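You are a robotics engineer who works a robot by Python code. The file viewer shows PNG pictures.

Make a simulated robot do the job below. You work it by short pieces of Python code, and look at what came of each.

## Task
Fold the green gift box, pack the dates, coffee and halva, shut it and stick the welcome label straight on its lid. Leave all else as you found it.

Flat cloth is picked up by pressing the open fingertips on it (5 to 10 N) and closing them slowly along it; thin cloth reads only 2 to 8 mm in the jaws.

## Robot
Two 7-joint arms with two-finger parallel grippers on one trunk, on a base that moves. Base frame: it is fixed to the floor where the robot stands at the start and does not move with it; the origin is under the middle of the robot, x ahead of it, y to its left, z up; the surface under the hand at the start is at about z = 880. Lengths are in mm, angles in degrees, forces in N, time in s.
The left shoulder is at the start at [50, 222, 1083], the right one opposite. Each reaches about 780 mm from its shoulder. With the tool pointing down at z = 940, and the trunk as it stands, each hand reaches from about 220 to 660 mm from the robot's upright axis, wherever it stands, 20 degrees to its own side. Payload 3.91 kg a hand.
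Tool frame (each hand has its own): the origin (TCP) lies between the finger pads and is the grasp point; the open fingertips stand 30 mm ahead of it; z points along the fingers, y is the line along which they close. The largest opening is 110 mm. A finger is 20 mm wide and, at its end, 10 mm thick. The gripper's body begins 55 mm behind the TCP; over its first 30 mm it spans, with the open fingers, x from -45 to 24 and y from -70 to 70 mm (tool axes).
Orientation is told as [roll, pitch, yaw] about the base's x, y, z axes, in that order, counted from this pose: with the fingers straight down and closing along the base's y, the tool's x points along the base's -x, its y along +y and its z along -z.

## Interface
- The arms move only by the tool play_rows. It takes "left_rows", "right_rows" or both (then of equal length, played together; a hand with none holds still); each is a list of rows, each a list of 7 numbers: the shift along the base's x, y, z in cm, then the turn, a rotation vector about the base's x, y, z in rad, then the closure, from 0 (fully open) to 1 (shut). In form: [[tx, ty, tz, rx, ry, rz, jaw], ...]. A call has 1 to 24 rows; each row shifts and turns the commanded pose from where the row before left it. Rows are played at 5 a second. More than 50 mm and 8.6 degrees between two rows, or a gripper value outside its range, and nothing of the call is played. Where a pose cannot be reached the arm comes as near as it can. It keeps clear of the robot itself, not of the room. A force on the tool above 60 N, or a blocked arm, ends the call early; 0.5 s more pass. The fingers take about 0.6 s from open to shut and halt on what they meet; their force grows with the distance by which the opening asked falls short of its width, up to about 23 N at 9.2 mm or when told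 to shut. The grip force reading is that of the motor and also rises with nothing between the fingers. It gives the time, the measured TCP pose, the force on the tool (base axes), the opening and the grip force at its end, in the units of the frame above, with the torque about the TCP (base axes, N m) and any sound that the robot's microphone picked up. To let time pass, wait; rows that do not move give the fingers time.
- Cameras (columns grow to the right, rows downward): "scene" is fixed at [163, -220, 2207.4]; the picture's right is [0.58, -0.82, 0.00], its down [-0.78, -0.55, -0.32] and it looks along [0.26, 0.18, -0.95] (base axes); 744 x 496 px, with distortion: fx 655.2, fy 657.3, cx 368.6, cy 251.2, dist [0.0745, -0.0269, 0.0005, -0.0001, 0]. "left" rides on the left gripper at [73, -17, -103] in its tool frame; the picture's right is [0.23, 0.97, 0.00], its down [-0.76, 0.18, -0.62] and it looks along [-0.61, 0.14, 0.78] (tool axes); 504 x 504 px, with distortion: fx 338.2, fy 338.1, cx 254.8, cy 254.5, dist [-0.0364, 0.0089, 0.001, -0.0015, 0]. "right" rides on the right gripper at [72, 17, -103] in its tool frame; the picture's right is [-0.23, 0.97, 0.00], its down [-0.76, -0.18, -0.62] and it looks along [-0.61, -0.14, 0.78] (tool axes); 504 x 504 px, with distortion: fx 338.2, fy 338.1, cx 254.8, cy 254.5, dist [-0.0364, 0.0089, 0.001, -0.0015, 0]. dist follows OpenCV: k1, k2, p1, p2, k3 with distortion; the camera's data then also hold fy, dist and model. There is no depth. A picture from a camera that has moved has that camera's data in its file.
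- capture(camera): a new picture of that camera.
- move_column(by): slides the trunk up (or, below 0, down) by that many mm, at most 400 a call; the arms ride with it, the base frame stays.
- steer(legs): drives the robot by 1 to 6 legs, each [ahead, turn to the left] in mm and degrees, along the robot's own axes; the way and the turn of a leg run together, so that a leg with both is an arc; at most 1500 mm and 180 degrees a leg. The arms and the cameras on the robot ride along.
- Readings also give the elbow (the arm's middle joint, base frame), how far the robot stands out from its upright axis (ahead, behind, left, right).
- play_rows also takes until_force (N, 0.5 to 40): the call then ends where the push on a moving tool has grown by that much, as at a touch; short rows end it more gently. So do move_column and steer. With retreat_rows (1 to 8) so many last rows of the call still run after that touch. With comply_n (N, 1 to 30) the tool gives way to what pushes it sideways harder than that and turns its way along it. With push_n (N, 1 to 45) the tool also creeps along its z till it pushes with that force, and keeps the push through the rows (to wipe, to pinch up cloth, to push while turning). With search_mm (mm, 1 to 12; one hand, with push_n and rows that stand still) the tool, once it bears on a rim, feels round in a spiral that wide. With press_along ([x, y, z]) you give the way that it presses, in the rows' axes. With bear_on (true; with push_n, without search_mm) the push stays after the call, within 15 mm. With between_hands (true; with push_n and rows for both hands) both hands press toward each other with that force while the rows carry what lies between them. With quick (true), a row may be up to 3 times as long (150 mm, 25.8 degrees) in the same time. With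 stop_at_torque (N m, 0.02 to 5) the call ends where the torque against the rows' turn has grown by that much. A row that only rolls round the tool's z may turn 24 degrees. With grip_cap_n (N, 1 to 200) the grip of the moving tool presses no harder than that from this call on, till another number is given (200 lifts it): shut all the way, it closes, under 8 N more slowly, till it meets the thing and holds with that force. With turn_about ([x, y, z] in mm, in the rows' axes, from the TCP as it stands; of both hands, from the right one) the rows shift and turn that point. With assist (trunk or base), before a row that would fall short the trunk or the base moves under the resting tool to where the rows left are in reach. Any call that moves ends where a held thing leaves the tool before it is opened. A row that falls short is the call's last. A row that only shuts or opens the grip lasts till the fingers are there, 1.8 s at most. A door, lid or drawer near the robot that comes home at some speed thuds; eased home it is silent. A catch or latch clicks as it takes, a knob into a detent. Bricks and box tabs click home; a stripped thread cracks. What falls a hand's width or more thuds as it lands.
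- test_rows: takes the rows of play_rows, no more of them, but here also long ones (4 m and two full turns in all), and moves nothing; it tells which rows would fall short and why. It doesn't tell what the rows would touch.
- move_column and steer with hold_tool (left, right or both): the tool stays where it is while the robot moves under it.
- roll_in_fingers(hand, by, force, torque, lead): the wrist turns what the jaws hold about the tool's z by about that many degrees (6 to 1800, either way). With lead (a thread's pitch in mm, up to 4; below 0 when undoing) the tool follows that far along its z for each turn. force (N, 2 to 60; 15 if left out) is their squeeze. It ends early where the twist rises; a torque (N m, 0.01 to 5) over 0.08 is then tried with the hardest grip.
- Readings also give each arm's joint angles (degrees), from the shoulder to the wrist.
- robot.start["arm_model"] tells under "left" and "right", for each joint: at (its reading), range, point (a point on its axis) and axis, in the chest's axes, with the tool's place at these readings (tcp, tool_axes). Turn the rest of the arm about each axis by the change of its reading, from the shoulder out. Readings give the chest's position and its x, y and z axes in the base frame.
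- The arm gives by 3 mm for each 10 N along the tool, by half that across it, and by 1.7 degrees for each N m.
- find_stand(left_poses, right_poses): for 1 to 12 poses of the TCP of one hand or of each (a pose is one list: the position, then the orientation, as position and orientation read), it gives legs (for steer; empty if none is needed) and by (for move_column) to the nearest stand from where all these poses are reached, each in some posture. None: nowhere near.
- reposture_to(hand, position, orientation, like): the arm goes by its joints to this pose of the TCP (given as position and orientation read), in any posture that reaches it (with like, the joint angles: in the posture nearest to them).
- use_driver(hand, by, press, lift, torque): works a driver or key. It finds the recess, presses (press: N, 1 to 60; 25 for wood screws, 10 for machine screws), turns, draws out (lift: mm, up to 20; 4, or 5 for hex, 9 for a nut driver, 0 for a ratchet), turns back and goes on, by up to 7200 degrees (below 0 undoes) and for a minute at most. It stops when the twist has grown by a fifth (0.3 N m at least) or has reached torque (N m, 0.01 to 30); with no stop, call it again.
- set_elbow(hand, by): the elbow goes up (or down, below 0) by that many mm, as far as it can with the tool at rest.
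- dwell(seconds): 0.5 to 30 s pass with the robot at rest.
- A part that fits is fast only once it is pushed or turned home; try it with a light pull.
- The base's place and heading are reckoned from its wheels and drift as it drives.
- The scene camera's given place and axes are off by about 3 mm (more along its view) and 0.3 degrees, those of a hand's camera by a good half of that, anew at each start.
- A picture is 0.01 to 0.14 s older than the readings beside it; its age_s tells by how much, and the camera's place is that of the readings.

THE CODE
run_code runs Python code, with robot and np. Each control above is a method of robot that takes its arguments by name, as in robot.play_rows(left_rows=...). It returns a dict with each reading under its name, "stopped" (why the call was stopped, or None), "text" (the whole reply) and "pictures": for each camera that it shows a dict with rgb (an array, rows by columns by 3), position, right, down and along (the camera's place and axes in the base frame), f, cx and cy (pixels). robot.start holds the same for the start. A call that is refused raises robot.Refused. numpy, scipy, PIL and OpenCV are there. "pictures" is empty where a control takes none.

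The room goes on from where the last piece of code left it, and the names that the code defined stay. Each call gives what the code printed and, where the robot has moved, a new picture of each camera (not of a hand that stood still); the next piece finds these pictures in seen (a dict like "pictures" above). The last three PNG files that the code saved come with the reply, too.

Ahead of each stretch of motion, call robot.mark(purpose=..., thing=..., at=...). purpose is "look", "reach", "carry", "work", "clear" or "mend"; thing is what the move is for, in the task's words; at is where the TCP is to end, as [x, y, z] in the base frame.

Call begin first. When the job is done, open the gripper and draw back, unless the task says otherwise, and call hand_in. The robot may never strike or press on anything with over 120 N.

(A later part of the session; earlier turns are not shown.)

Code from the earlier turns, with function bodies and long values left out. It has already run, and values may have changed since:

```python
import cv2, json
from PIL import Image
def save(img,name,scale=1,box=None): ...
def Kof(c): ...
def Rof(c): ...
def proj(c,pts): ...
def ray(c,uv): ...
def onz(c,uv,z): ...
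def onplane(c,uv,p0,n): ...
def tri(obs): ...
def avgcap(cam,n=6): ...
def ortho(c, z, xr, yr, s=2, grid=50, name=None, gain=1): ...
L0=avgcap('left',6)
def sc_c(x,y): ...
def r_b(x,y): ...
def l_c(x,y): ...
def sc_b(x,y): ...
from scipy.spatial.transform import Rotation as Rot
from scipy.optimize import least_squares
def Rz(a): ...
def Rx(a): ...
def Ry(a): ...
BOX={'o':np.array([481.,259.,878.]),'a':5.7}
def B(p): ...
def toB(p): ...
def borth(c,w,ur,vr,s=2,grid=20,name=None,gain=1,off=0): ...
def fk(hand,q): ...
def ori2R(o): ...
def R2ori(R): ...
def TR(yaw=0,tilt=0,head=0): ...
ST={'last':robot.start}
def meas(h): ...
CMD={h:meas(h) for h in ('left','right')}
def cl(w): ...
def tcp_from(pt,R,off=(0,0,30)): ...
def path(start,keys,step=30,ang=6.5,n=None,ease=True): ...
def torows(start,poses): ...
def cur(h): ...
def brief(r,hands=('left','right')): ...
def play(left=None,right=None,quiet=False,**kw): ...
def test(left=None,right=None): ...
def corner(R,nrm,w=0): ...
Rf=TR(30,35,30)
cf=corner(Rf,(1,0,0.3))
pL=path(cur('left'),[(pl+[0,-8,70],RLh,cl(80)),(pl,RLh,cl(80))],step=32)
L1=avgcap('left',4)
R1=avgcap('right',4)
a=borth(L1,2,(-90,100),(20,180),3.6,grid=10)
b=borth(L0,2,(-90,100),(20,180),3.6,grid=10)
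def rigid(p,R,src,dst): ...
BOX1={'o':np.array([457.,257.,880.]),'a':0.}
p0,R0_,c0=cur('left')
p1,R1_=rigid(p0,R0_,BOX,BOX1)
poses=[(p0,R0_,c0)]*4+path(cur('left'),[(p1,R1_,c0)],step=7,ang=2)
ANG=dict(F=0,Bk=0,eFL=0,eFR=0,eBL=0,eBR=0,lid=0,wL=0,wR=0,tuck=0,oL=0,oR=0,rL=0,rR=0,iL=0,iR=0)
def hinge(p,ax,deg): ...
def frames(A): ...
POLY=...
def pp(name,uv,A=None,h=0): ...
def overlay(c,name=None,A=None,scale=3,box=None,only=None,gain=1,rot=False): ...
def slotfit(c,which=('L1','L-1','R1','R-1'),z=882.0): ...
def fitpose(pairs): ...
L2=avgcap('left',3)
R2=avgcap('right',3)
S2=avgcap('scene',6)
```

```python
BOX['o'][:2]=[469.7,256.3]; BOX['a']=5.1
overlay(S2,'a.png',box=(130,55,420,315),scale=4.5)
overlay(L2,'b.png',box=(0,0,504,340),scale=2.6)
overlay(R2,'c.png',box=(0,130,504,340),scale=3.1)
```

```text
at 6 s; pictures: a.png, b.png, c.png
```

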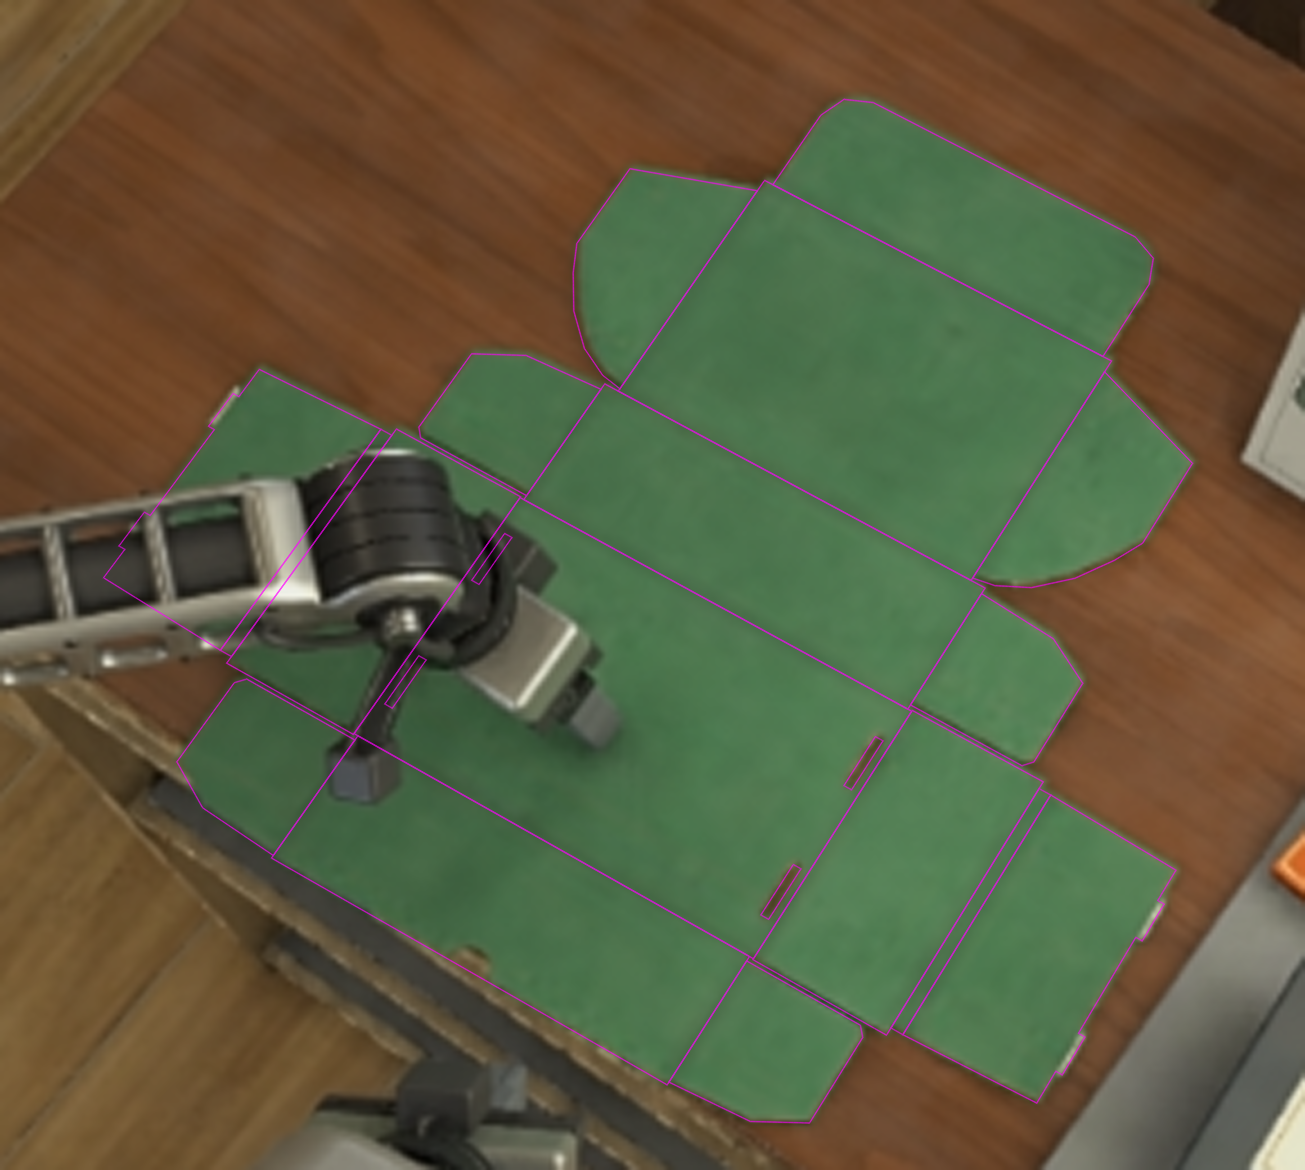

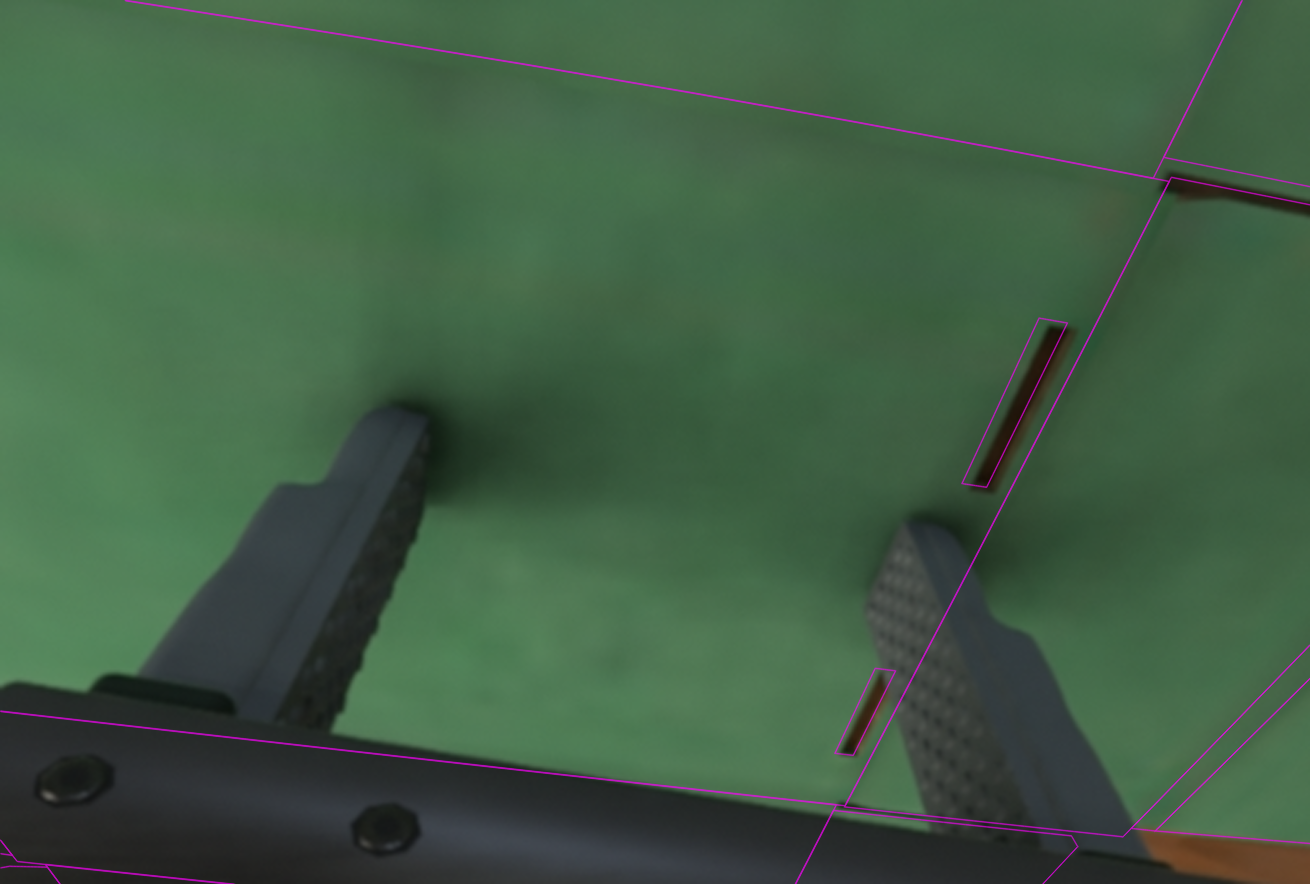

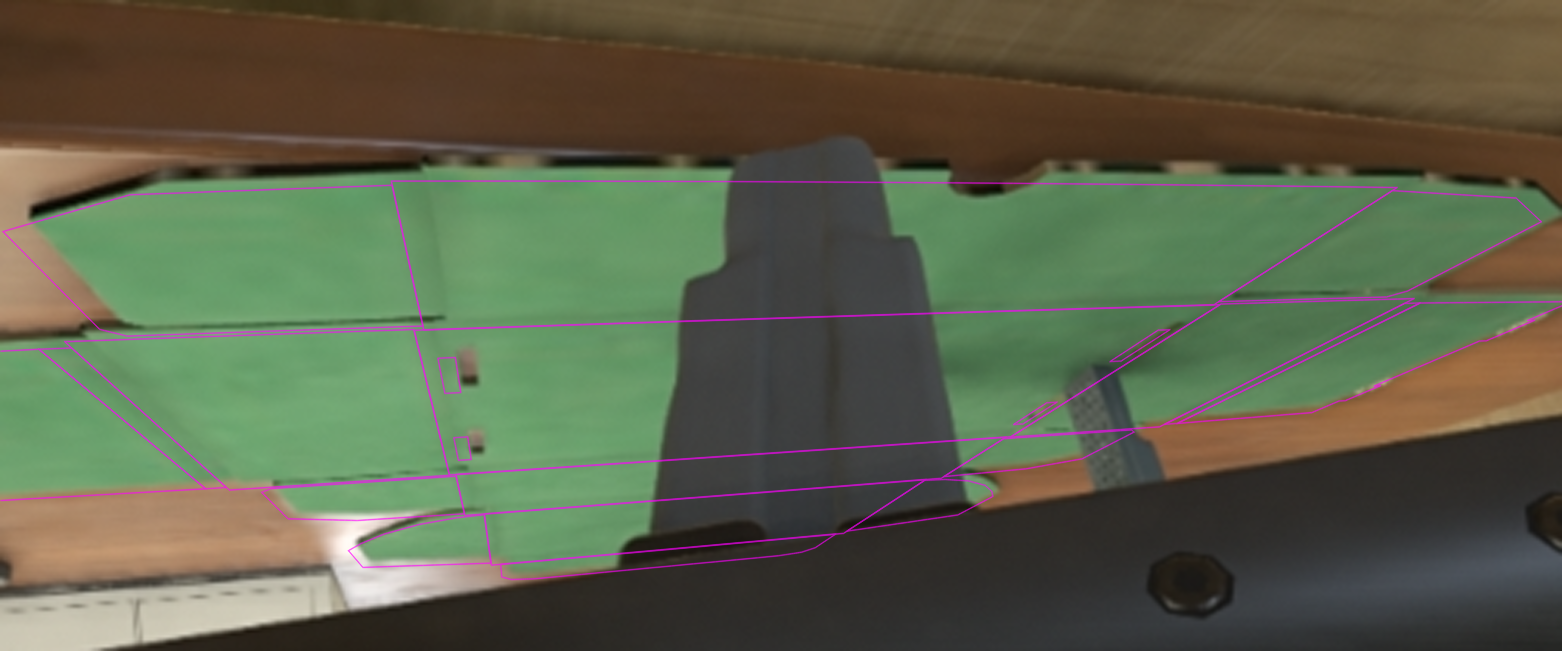

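```python
p0,R0_,c0=cur('left')
p1=p0+[-21,0,0]
robot.mark(purpose='work',thing='green gift box',at=[float(x) for x in p1])
poses=path(cur('left'),[(p1,R0_,c0)],step=8)
r=play(left=poses,push_n=12,bear_on=True,press_along=[0,0,-1])
S3=avgcap('scene',4); L3=avgcap('left',2)
BOX['o'][0]-=20
o=slotfit(S3); print(o)
good=[(a[1],a[2]) for a in o if 22<a[3]<33]
print(fitpose(good)); print(slotfit(L3))
```

```text
t 7.5 stopped: None
  left tcp [429.9 311.3 913.6] ori [0.0, -8.8, 0.1] tipB [-30.2  57.9   4. ] F [4.5, -0.9, 10.0] T [0.05, -0.07, -0.05] w 79.8 g 0.1 err [0. 0. 0.]
     q [113.8, 67.0, -115.2, 111.6, -88.7, 77.3, -136.6] elb [176.3, 487.8, 1128.5]
  >> left joints allow a turn about the tool's z of: [30.0, -310.0]
  chest [-0.2, 0.6, 1083.1]
[('L1', array([462.6, 355.6]), (37.5, 106.5), np.float64(0.5), np.float64(0.25)), ('R1', array([504.5, 153.7]), (37.5, -106.5), np.float64(29.5), np.float64(8.25)), ('R-1', array([428.8, 146.7]), (-37.5, -106.5), np.float64(29.5), np.float64(7.75))]
(array([456.8, 256.2,   5.3]), array([-0.5, -0. ,  0.5,  0. ]))
[('L1', array([473.3, 368.4]), (37.5, 106.5), np.float64(42.5), np.float64(17.5)), ('L-1', array([408.6, 360. ]), (-37.5, 106.5), np.float64(29.5), np.float64(4.75))]
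at 7 s; pictures: scene, left
```

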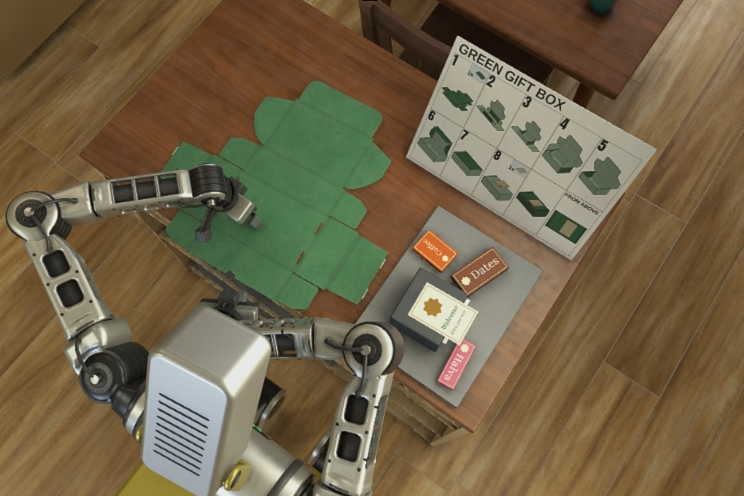

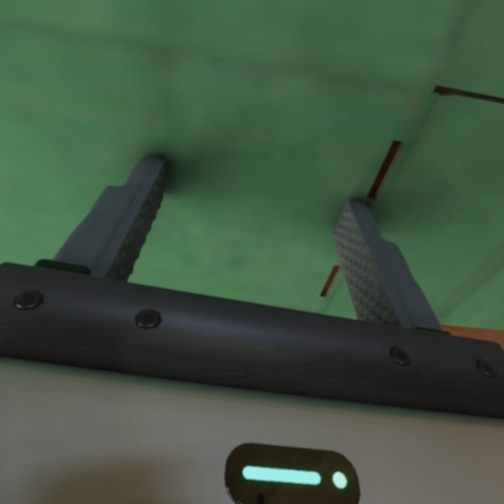

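```python
BOX['o'][:2]=[456.3,257.3]; BOX['a']=5.3
def fkey(a,b,st=16,v=-66): return (tcp_from(B([a-72,v,b]),Rf,cf),Rf,1,st)
keys=[fkey(-83,-14,26),fkey(-62,-20,14),fkey(-60,8),fkey(-48,30),fkey(-30,46),fkey(-10,55),fkey(4,55),fkey(18,52,12)]
poses=path(cur('right'),keys)
print(len(poses))
for q in poses: print(toB(q[0]+q[1]@cf)+[72,0,0],end=' ')
robot.mark(purpose='work',thing='front wall of the gift box',at=[float(x) for x in keys[-1][0]])
r=play(right=poses+[poses[-1]]*2)
brief(r,('left',))
L4=avgcap('left',2); save(L4['rgb'],'a.png',2)
```

```text
14
[-87.4 -62.9  19.3] [-85.2 -65.4  -6.5] [-79.2 -66.1 -16.2] [-63.7 -66.  -19.8] [-61.1 -66.  -13. ] [-60.2 -66.    5.8] [-55.3 -66.   19.8] [-46.3 -66.   32. ] [-35.2 -66.   42.4] [-22.5 -66.   50.7] [ -8.4 -66.   55. ] [  6.2 -66.   54.9] [ 14.7 -66.   53.2] [ 18. -66.  52.] t 10.7 stopped: None
  right tcp [378.6 183.4 953.7] ori [0.0, -35.3, 30.1] tipB [-68.5 -59.1  49.2] F [-3.7, 0.3, 3.7] T [0.05, 0.0, 0.05] w 0.3 g 17.9 err [-3.   0.8  2.9]
     q [105.8, -9.9, -97.6, 95.6, 69.0, -70.7, 82.8] elb [331.0, -150.2, 1161.5]
  >> right joints allow a turn about the tool's z of: [120.0, -260.0]
  chest [-1.3, -0.3, 1084.8]
t 10.7 stopped: None
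  left tcp [429.4 311.5 913.5] ori [-0.1, -9.0, -0.1] tipB [-17.1  56.    3.9] F [4.7, 0.8, 12.5] T [0.05, -0.07, 0.1] w 79.9 g 0.2 err [-0.5  0.2 -0.1]
     q [113.7, 67.1, -115.2, 111.7, -88.9, 77.1, -136.7] elb [176.3, 487.8, 1128.5]
  >> right joints allow a turn about the tool's z of: [120.0, -260.0]
  chest [-1.3, -0.3, 1084.8]
at 11 s; pictures: scene, right, a.png
```

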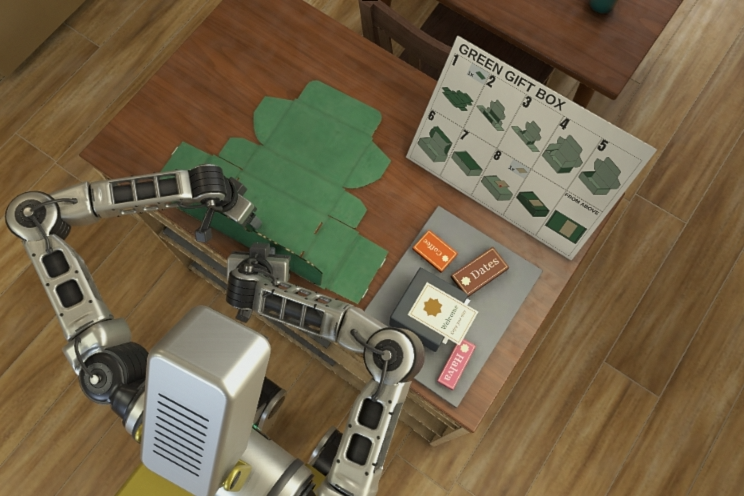

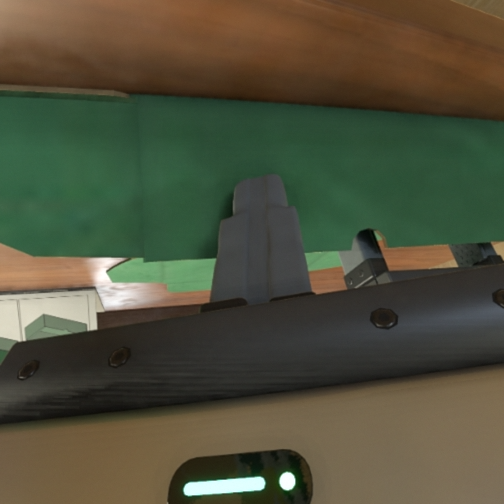

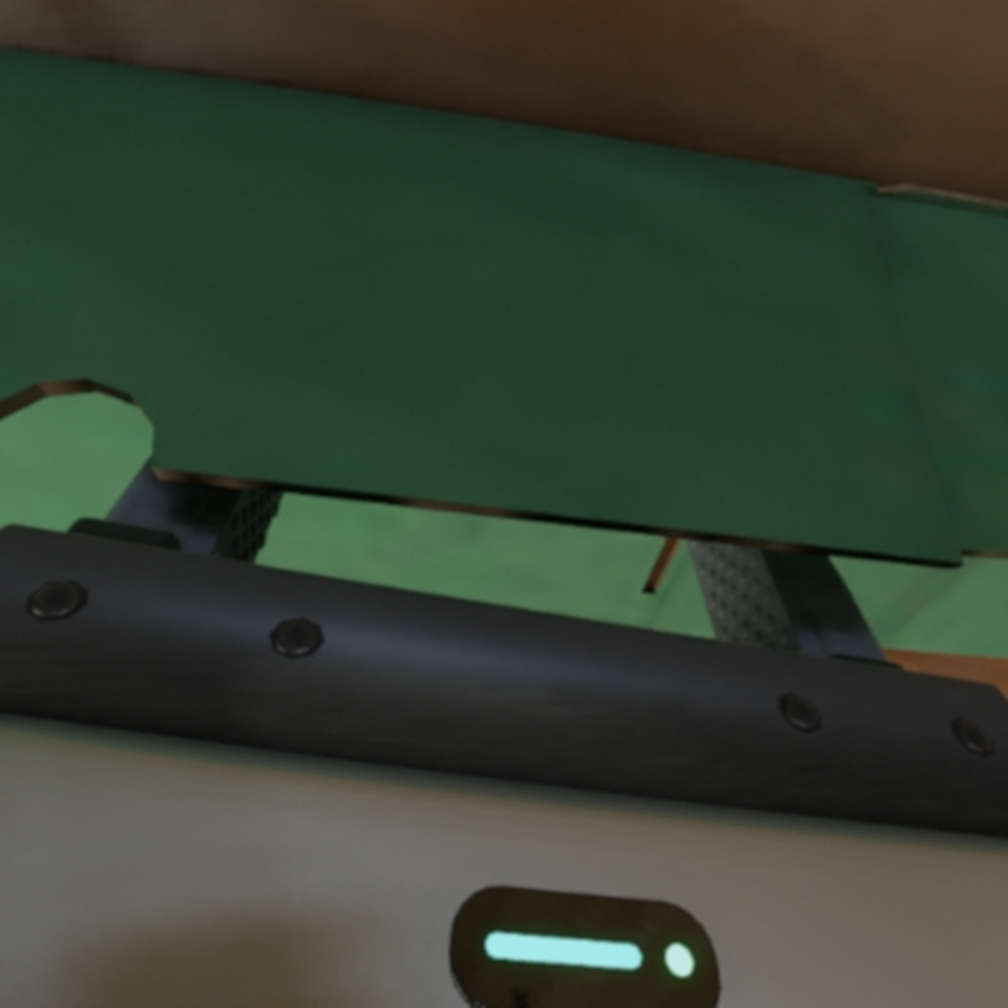

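```python
def fitfeat(obs,keys,pose=False,show=True):
    "obs: (cam, panel, (u,v), pixel, h); fits the angles in keys (and the pose)"
    o0=BOX['o'].copy(); a0=BOX['a']
    def res(x):
        A=dict(ANG); A.update(dict(zip(keys,x)))
        if pose: BOX['o'][:2]=x[len(keys):len(keys)+2]; BOX['a']=x[-1]
        return np.concatenate([proj(c,B(pp(n,uv,A,h)))[0]-np.array(px) for c,n,uv,px,h in obs])
    x0=[ANG[k] for k in keys]+(list(o0[:2])+[a0] if pose else [])
    s=least_squares(res,x0); BOX['o'][:]=o0; BOX['a']=a0
    if show: print(dict(zip(list(keys)+['x','y','a'],np.round(s.x,1))),'res',s.fun.round(1))
    return s.x
ANG['F']=105
fitfeat([(L4,'F',(-143.5,110.5),(480,282.5),0),(L4,'F',(-143.5,11),(77,238),0)],['F'])
keys=[fkey(0,56,10),fkey(-22,52,10)]
poses=path(cur('right'),keys)
robot.mark(purpose='clear',thing='front wall of the gift box',at=[float(x) for x in keys[-1][0]])
r=play(right=poses+[poses[-1]]*2)
L5=avgcap('left',2); save(L5['rgb'],'a.png',2)
```

```text
{'F': np.float64(106.3)} res [-3.7  3.  -8.8  0. ]
t 12.8 stopped: None
  right tcp [339.8 179.6 949.8] ori [-0.1, -35.0, 30.0] tipB [-107.5  -59.5   45.2] F [-1.0, -0.5, 0.5] T [0.03, 0.03, -0.02] w 0.3 g 17.3 err [-2.   0.7 -1. ]
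     q [106.5, -11.1, -96.6, 102.1, 68.0, -74.4, 89.8] elb [327.3, -149.2, 1164.0]
  >> right joints allow a turn about the tool's z of: [120.0, -260.0]
  chest [-0.9, -0.4, 1084.9]
at 13 s; pictures: scene, right, a.png
```

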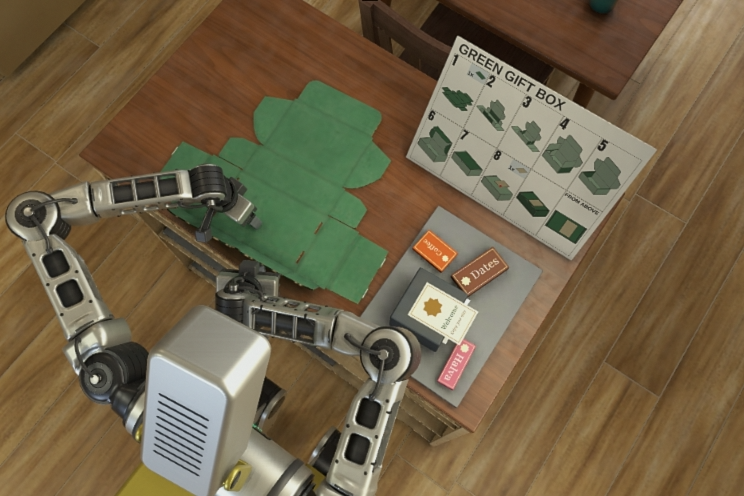

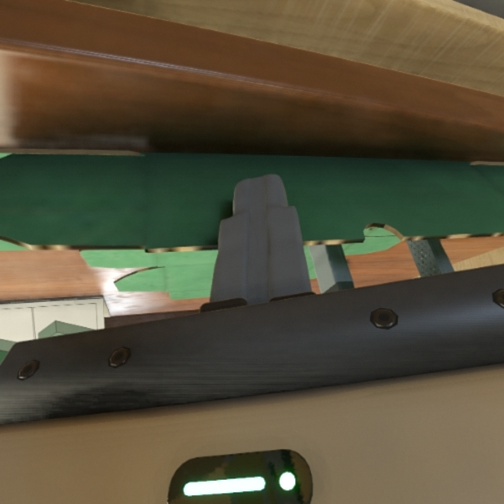

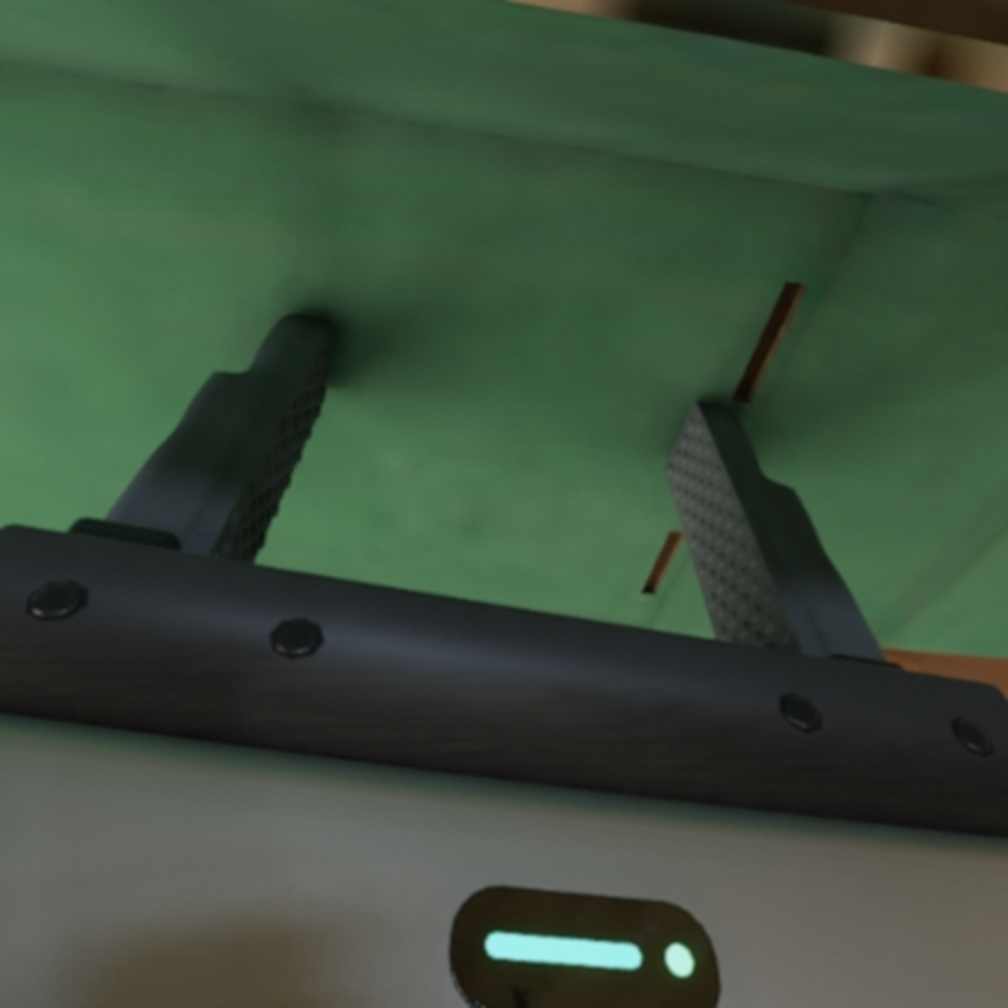

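```python
keys=[fkey(-50,42,12)]
poses=path(cur('right'),keys)
robot.mark(purpose='clear',thing='front wall of the gift box',at=[float(x) for x in keys[-1][0]])
r=play(right=poses)
R6=avgcap('right',2); S6=avgcap('scene',3); L6=avgcap('left',2)
save(R6['rgb'],'a.png',3,(0,130,504,340))
ANG['F']=54
overlay(S6,'b.png',box=(150,170,400,320),scale=6,only=['F','eF','base','slot'])
overlay(R6,'c.png',box=(0,130,504,340),scale=3,only=['F','eF','base','slot'])
```

```text
t 13.9 stopped: None
  right tcp [313.4 176.4 940.3] ori [0.1, -35.2, 29.9] tipB [-134.1  -60.1   35.8] F [0.2, 0.0, -0.6] T [-0.01, 0.01, -0.01] w 0.3 g 17.5 err [-0.5  0.1 -0.5]
     q [107.0, -12.8, -97.4, 106.1, 67.0, -75.6, 95.7] elb [324.9, -138.1, 1165.0]
  >> right joints allow a turn about the tool's z of: [110.0, -260.0]
  chest [-0.9, -0.3, 1084.4]
at 14 s; pictures: scene, right, a.png, b.png, c.png
```

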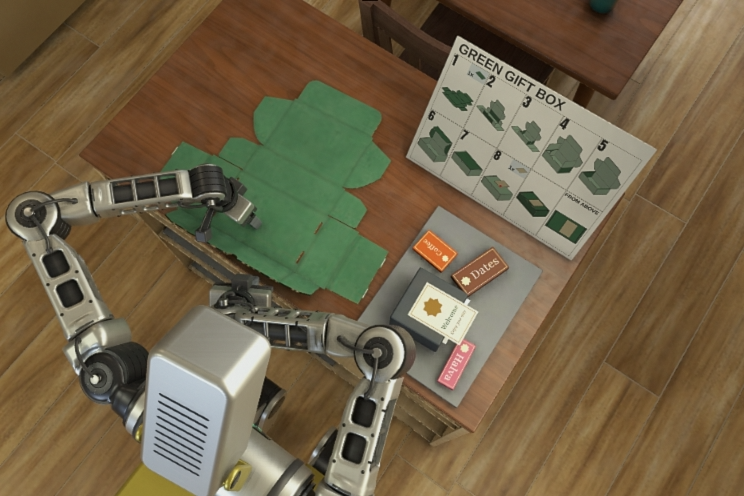

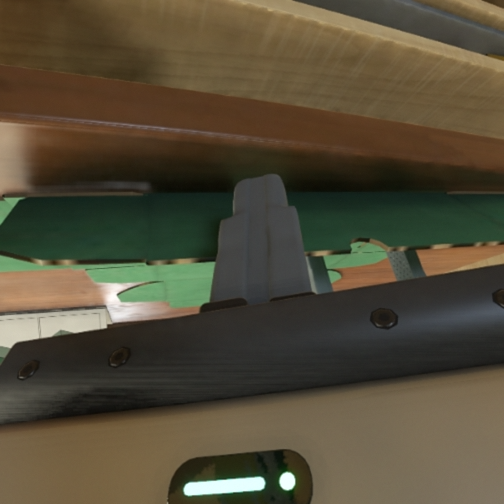

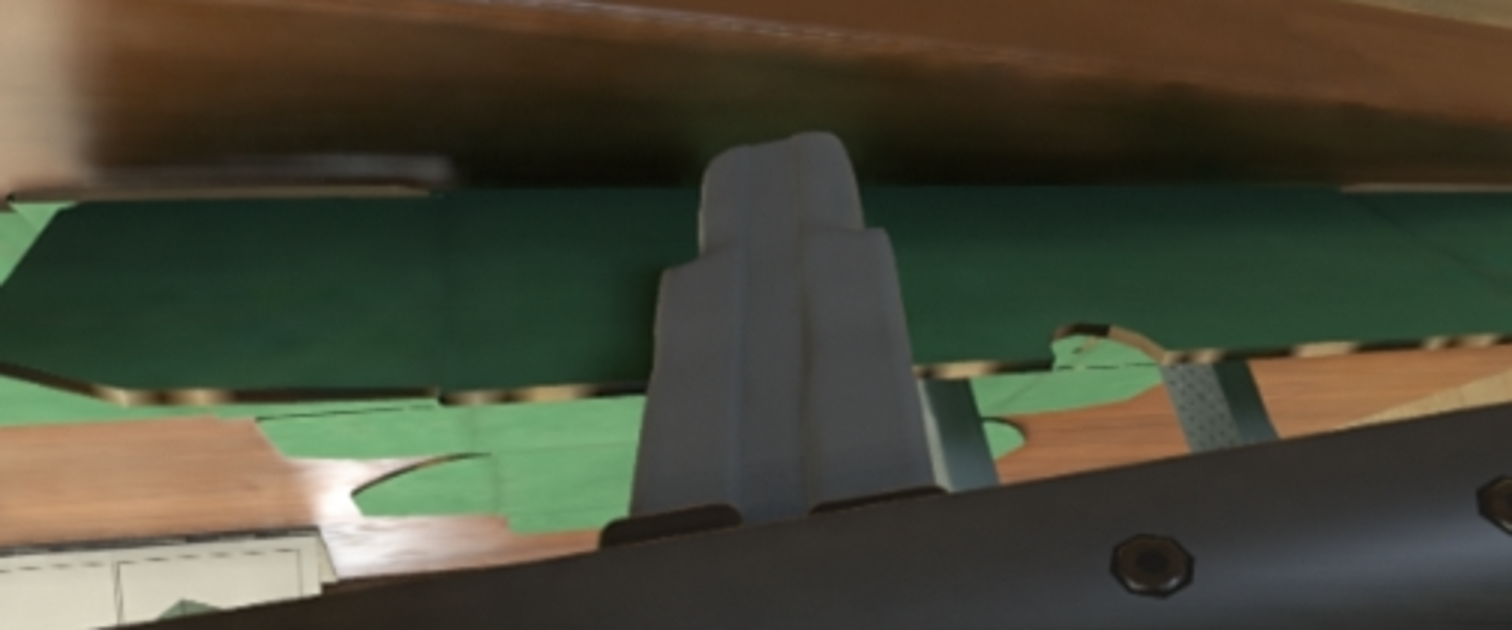

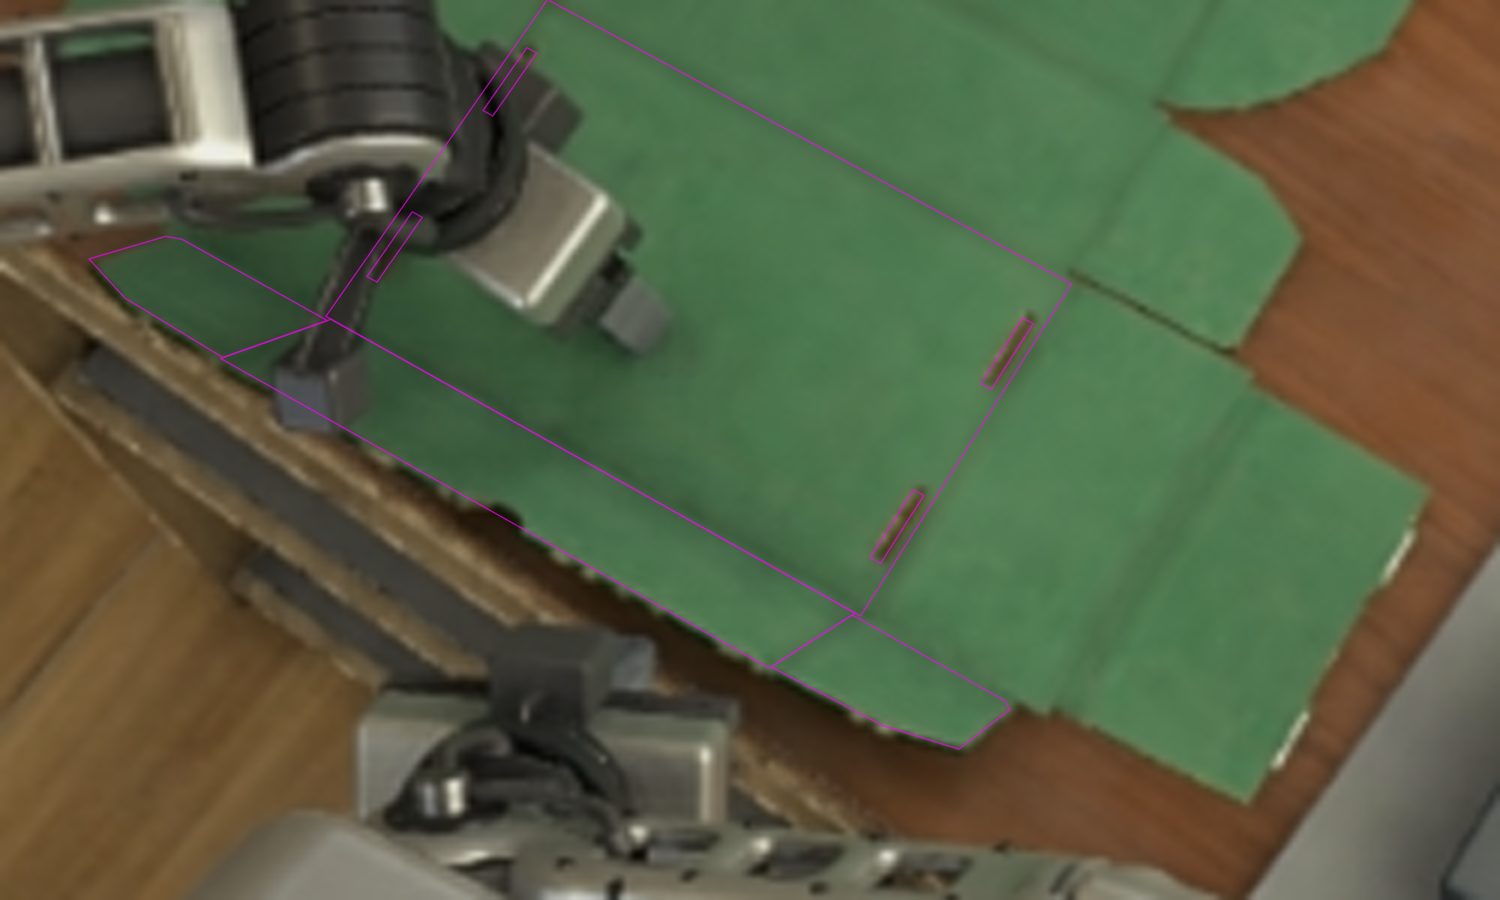

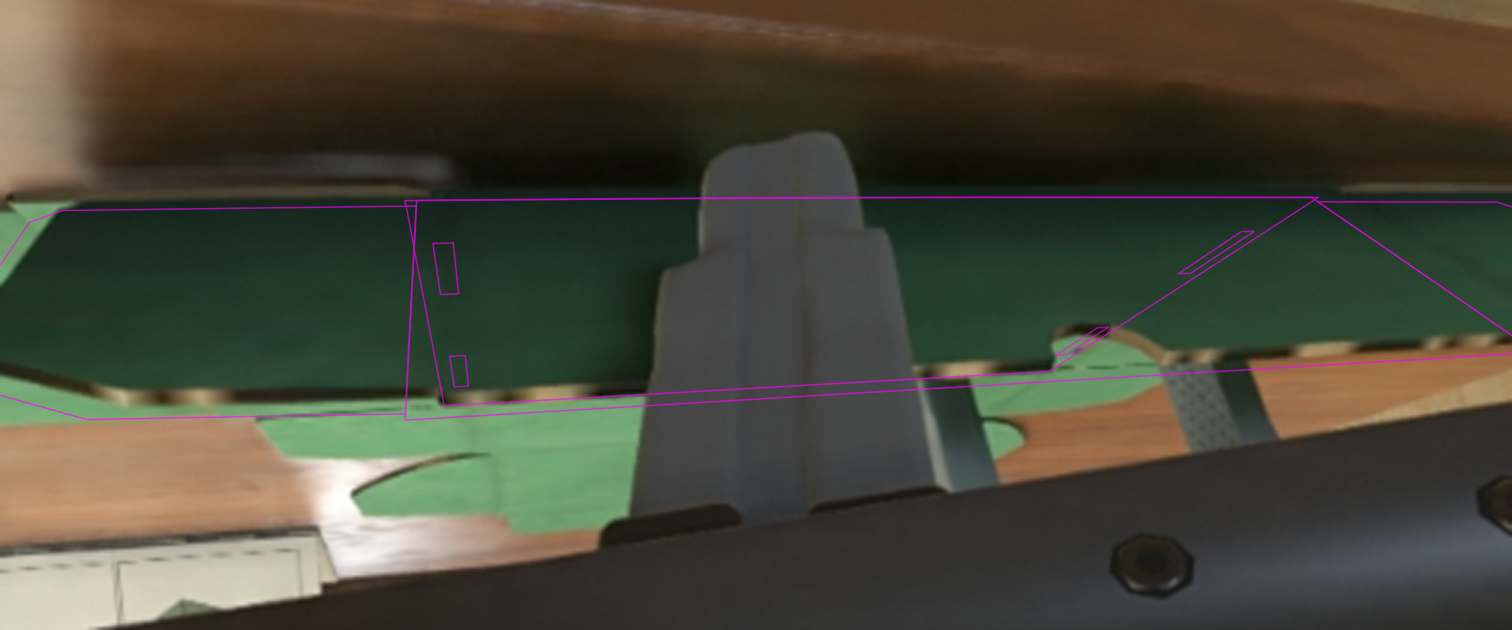

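```python
from scipy.spatial import cKDTree
def boxpts(x,y,z,d=6):
    g=[np.linspace(a,b,max(2,int(np.ceil((b-a)/d))+1)) for a,b in(x,y,z)]
    X,Y,Z=np.meshgrid(*g,indexing='ij'); m=np.ones(X.shape,bool); m[1:-1,1:-1,1:-1]=False
    return np.c_[X[m],Y[m],Z[m]]
def cylpts(r,z0,z1,d=8):
    a=np.linspace(0,2*np.pi,int(2*np.pi*r/d),endpoint=False); zs=np.arange(z0,z1+1,d)
    return np.array([[r*np.cos(t),r*np.sin(t),z] for t in a for z in zs])
def handparts(h,c):
    w=110*(1-c)/2; sy=-1 if h=='left' else 1
    f=[boxpts((-10,10),(w,w+10),(8,30),3),boxpts((-10,10),(w,w+15),(-55,8),4)]
    f=np.vstack(f); f=np.vstack([f,f*[1,-1,1]])
    body=np.vstack([boxpts((-45,24),(-64,64),(-85,-55)),boxpts((-45,30),(-60,60),(-125,-85),8)])
    cam=np.vstack([boxpts((58,98),(sy*17-20,sy*17+20),(-135,-92),8),boxpts((24,70),(sy*12-10,sy*12+10),(-140,-120),8)])
    wr=cylpts(50,-235,-125)
    return {'finger':f,'body':body,'cam':cam,'wrist':wr}
def handpts(h,pose,parts=None):
    P=handparts(h,pose[2]); return {k:v@pose[1].T+pose[0] for k,v in P.items() if parts is None or k in parts}
def handgap(pl_,pr_):
    a=handpts('left',pl_); b=handpts('right',pr_); best=(1e9,)
    for k,v in a.items():
        t=cKDTree(v)
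        for k2,v2 in b.items():
            d=t.query(v2)[0].min()
            if d<best[0]: best=(round(float(d),1),k,k2)
    return best
from matplotlib.path import Path as MPath
def panelpts(name,A=None,d=4):
    P=np.array(POLY[name],float); lo=P.min(0); hi=P.max(0)
    U,V=np.meshgrid(np.arange(lo[0],hi[0]+.1,d),np.arange(lo[1],hi[1]+.1,d)); q=np.c_[U.ravel(),V.ravel()]
    q=q[MPath(P).contains_points(q)]
    e=np.vstack([np.linspace(P[i],P[(i+1)%len(P)],max(2,int(np.linalg.norm(P[i]-P[(i+1)%len(P)])/3))) for i in range(len(P))])
    return B(pp(name,np.vstack([q,e]),A,-0.75))
def boxgap(h,pose,A=None,lim=8):
    H=handpts(h,pose); out=[]
    T={k:cKDTree(v) for k,v in H.items()}
    for n in POLY:
        if n.startswith('slot'): continue
        q=panelpts(n,A)
        for k,t in T.items():
            d=t.query(q,distance_upper_bound=lim)[0].min()
            if d<lim: out.append((k,n,round(float(d),1)))
    low={k:round(float(v[v[:,0]>335][:,2].min()-880),0) for k,v in H.items() if (v[:,0]>335).any() and v[v[:,0]>335][:,2].min()<895}
    return out,low
ANG['F']=52
pL,RL,cL=cur('left')
tipL=toB(pL+RL[:,2]*30); print(tipL)
pL2=pL+Rz(BOX['a'])@np.array([25-tipL[0],0,0])
for a,b,F in[(0,55,91),(25,49,118),(46,32,146)]:
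    k=fkey(a,b); print(handgap((pL2,RL,cL),k),boxgap('right',k,dict(ANG,F=F)),boxgap('left',(pL2,RL,cL),dict(ANG,F=F)))
```

```text
Traceback (most recent call last):
  File "code17", line 28, in <module>
    from matplotlib.path import Path as MPath
ModuleNotFoundError: No module named 'matplotlib'
at 14 s; pictures: none, as the robot has not moved
```

```python
_PP={}
def panelpts(name,A=None,d=4):
    if name not in _PP:
        P=np.array(POLY[name],float); lo=P.min(0); hi=P.max(0)
        U,V=np.meshgrid(np.arange(lo[0],hi[0]+.1,d),np.arange(lo[1],hi[1]+.1,d)); q=np.c_[U.ravel(),V.ravel()]
        cnt=P.astype(np.float32).reshape(-1,1,2)
        q=q[[cv2.pointPolygonTest(cnt,(float(a),float(b)),False)>=0 for a,b in q]]
        e=np.vstack([np.linspace(P[i],P[(i+1)%len(P)],max(2,int(np.linalg.norm(P[i]-P[(i+1)%len(P)])/3))) for i in range(len(P))])
        _PP[name]=np.vstack([q,e])
    return B(pp(name,_PP[name],A,-0.75))
def boxgap(h,pose,A=None,lim=8):
    H=handpts(h,pose); out=[]
    T={k:cKDTree(v) for k,v in H.items()}
    for n in POLY:
        if n.startswith('slot'): continue
        q=panelpts(n,A)
        for k,t in T.items():
            d=t.query(q,distance_upper_bound=lim)[0].min()
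            if d<lim: out.append((k,n,round(float(d),1)))
    low={k:round(float(v[v[:,0]>335][:,2].min()-880),0) for k,v in H.items() if (v[:,0]>335).any() and v[v[:,0]>335][:,2].min()<895}
    return out,low
ANG['F']=52
pL,RL,cL=cur('left')
tipL=toB(pL+RL[:,2]*30); print(tipL)
pL2=pL+Rz(BOX['a'])@np.array([25-tipL[0],0,0])
for a,b,F in[(0,55,91),(25,49,118),(46,32,146)]:
    k=fkey(a,b); print(handgap((pL2,RL,cL),k),boxgap('right',k,dict(ANG,F=F)),boxgap('left',(pL2,RL,cL),dict(ANG,F=F)))
```

```text
[-16.7  55.8   4. ]
(43.3, 'cam', 'body') ([('finger', 'F', 1.7)], {}) ([('finger', 'base', 1.9), ('finger', 'oL', 6.4)], {'finger': 2.0})
(36.8, 'cam', 'body') ([('finger', 'F', 0.8)], {}) ([('finger', 'base', 1.9), ('finger', 'oL', 6.4)], {'finger': 2.0})
(34.8, 'cam', 'body') ([('finger', 'F', 0.3)], {}) ([('finger', 'base', 1.9), ('finger', 'oL', 6.4)], {'finger': 2.0})
at 14 s; pictures: none, as the robot has not moved
```

```python
robot.mark(purpose='reach',thing='base of the gift box',at=[float(x) for x in pL2])
CMD['left']=meas('left')
poses=path(cur('left'),[(pL+[3,0,8],RL,cL,10),(pL2+[-6,0,7],RL,cL,20),(pL2+[0,0,2],RL,cL,10)])
r=play(left=poses,quiet=True)
r=play(left=[poses[-1]]*3,push_n=14,bear_on=True,press_along=[0,0,-1])
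keys=[fkey(-26,50,18),fkey(0,55,18),fkey(25,49,18),fkey(46,32,13)]
poses=path(cur('right'),keys)
robot.mark(purpose='work',thing='front wall of the gift box',at=[float(x) for x in keys[-1][0]])
r=play(right=poses+[poses[-1]]*2)
brief(r,('left',))
L7=avgcap('left',2); save(L7['rgb'],'a.png',2)
```

```text
t 16.1 stopped: None
  left tcp [467.6 314.9 912.4] ori [0.0, -7.9, 0.0] tipB [20.7 55.9  2.7] F [-4.8, 0.8, 13.4] T [0.01, 0.22, -0.02] w 79.8 g 0.0 err [0. 0. 0.]
     q [110.6, 60.8, -113.6, 100.7, -86.1, 76.7, -141.8] elb [206.3, 473.1, 1133.7]
  >> left joints allow a turn about the tool's z of: [30.0, -310.0]
  chest [-1.7, -0.3, 1084.5]
t 18.2 stopped: None
  right tcp [406.  188.1 935.7] ori [0.0, -35.8, 30.2] tipB [-40.6 -56.9  31.4] F [-3.2, 3.1, 9.3] T [0.02, -0.14, 0.08] w 0.3 g 17.8 err [-3.5  3.   4.9]
     q [103.0, -10.2, -100.2, 90.4, 67.2, -67.2, 79.1] elb [334.6, -149.1, 1146.8]
  >> right joints allow a turn about the tool's z of: [130.0, -250.0]
  chest [-1.8, 0.4, 1083.9]
t 18.2 stopped: None
  left tcp [468.  314.9 912.4] ori [0.1, -8.3, 0.2] tipB [21.3 55.9  2.7] F [-1.1, 2.8, 14.5] T [0.0, 0.13, 0.04] w 79.8 g 0.0 err [0.4 0.  0. ]
     q [110.6, 60.8, -113.6, 100.8, -86.3, 76.4, -141.6] elb [203.2, 475.1, 1132.1]
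  >> right joints allow a turn about the tool's z of: [130.0, -250.0]
  chest [-1.8, 0.4, 1083.9]
at 18 s; pictures: scene, right, left, a.png
```

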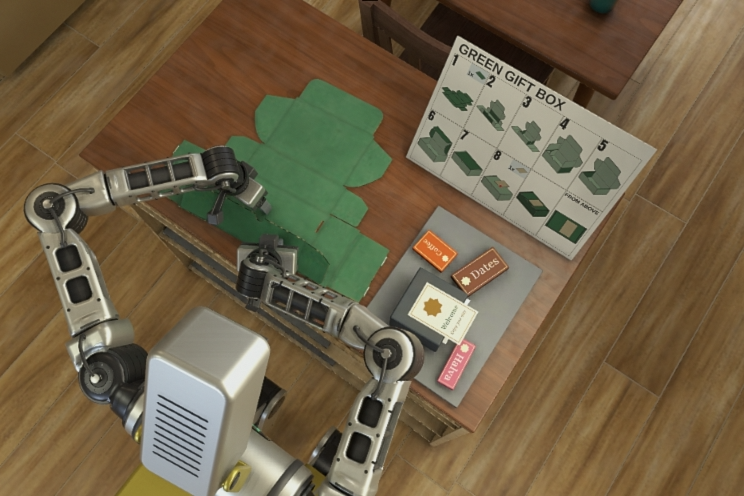

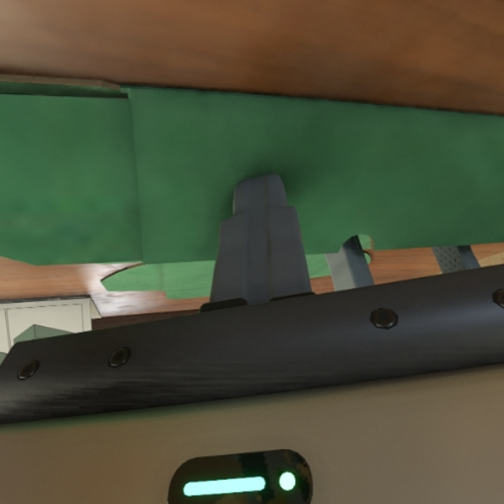

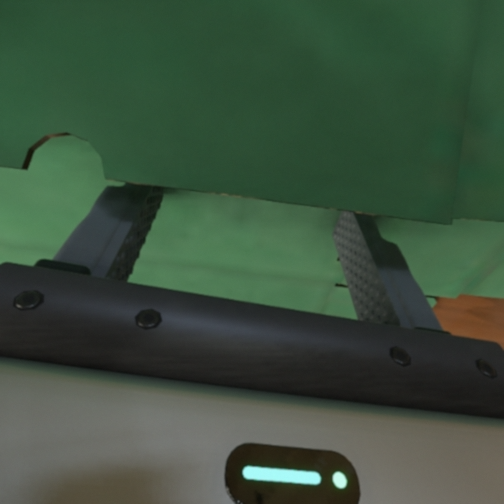

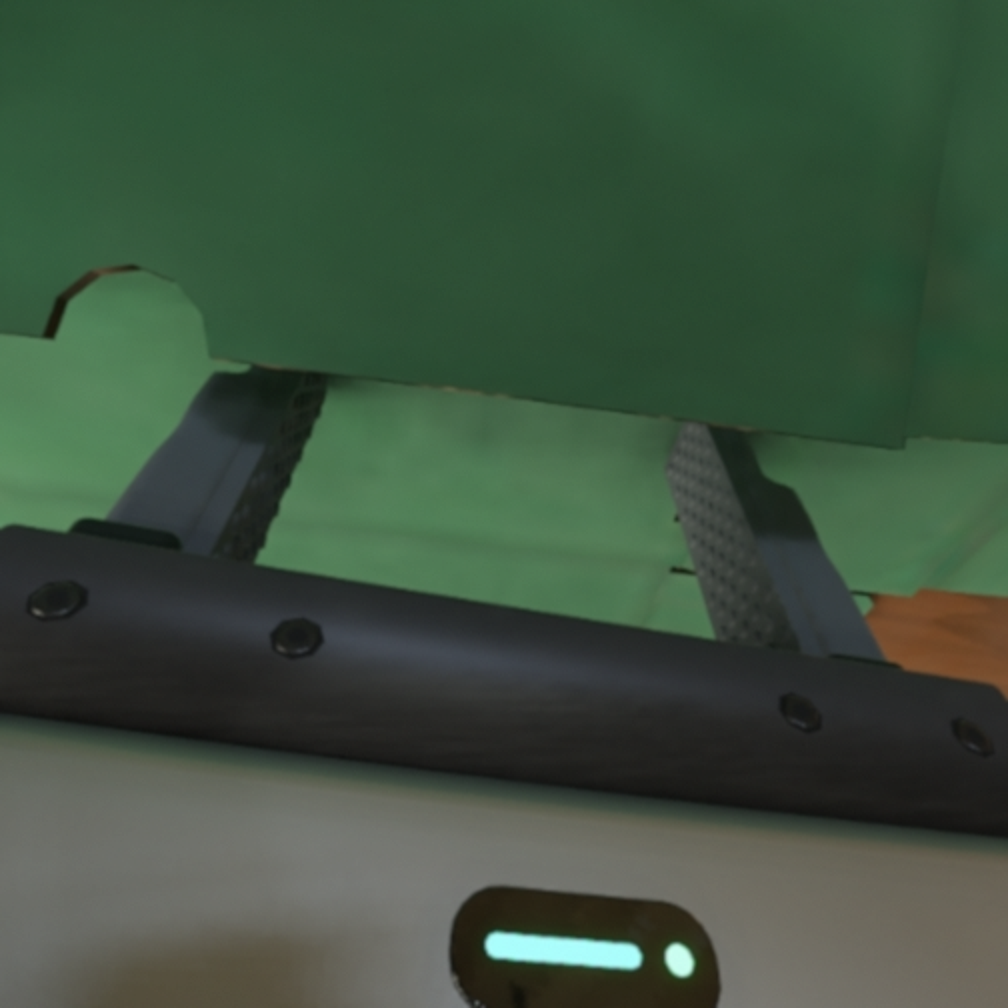

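```python
r=robot.dwell(seconds=2); ST['last']=r; brief(r)
S7=avgcap('scene',4); L7=avgcap('left',2); R7=avgcap('right',2)
ANG['F']=135
overlay(S7,'a.png',box=(150,60,400,320),scale=5)
overlay(L7,'b.png',box=(0,0,504,340),scale=2.6)
```

```text
t 20.5 stopped: None
  left tcp [468.  314.9 912.4] ori [0.1, -8.3, 0.2] tipB [21.3 55.9  2.7] F [-1.3, 2.6, 13.6] T [0.03, 0.14, -0.01] w 79.8 g 0.1 err [0.4 0.  0. ]
     q [110.6, 60.8, -113.6, 100.8, -86.3, 76.5, -141.6] elb [203.2, 475.1, 1132.1]
  right tcp [406.4 188.1 935.3] ori [0.0, -35.8, 30.1] tipB [-40.1 -56.9  31. ] F [-2.1, 2.8, 7.9] T [0.08, -0.11, 0.04] w 0.3 g 17.3 err [-3.1  3.   4.5]
     q [102.9, -10.2, -100.2, 90.3, 67.2, -67.1, 79.0] elb [334.6, -149.1, 1146.8]
  chest [-1.8, 0.5, 1083.9]
at 20 s; pictures: scene, a.png, b.png
```

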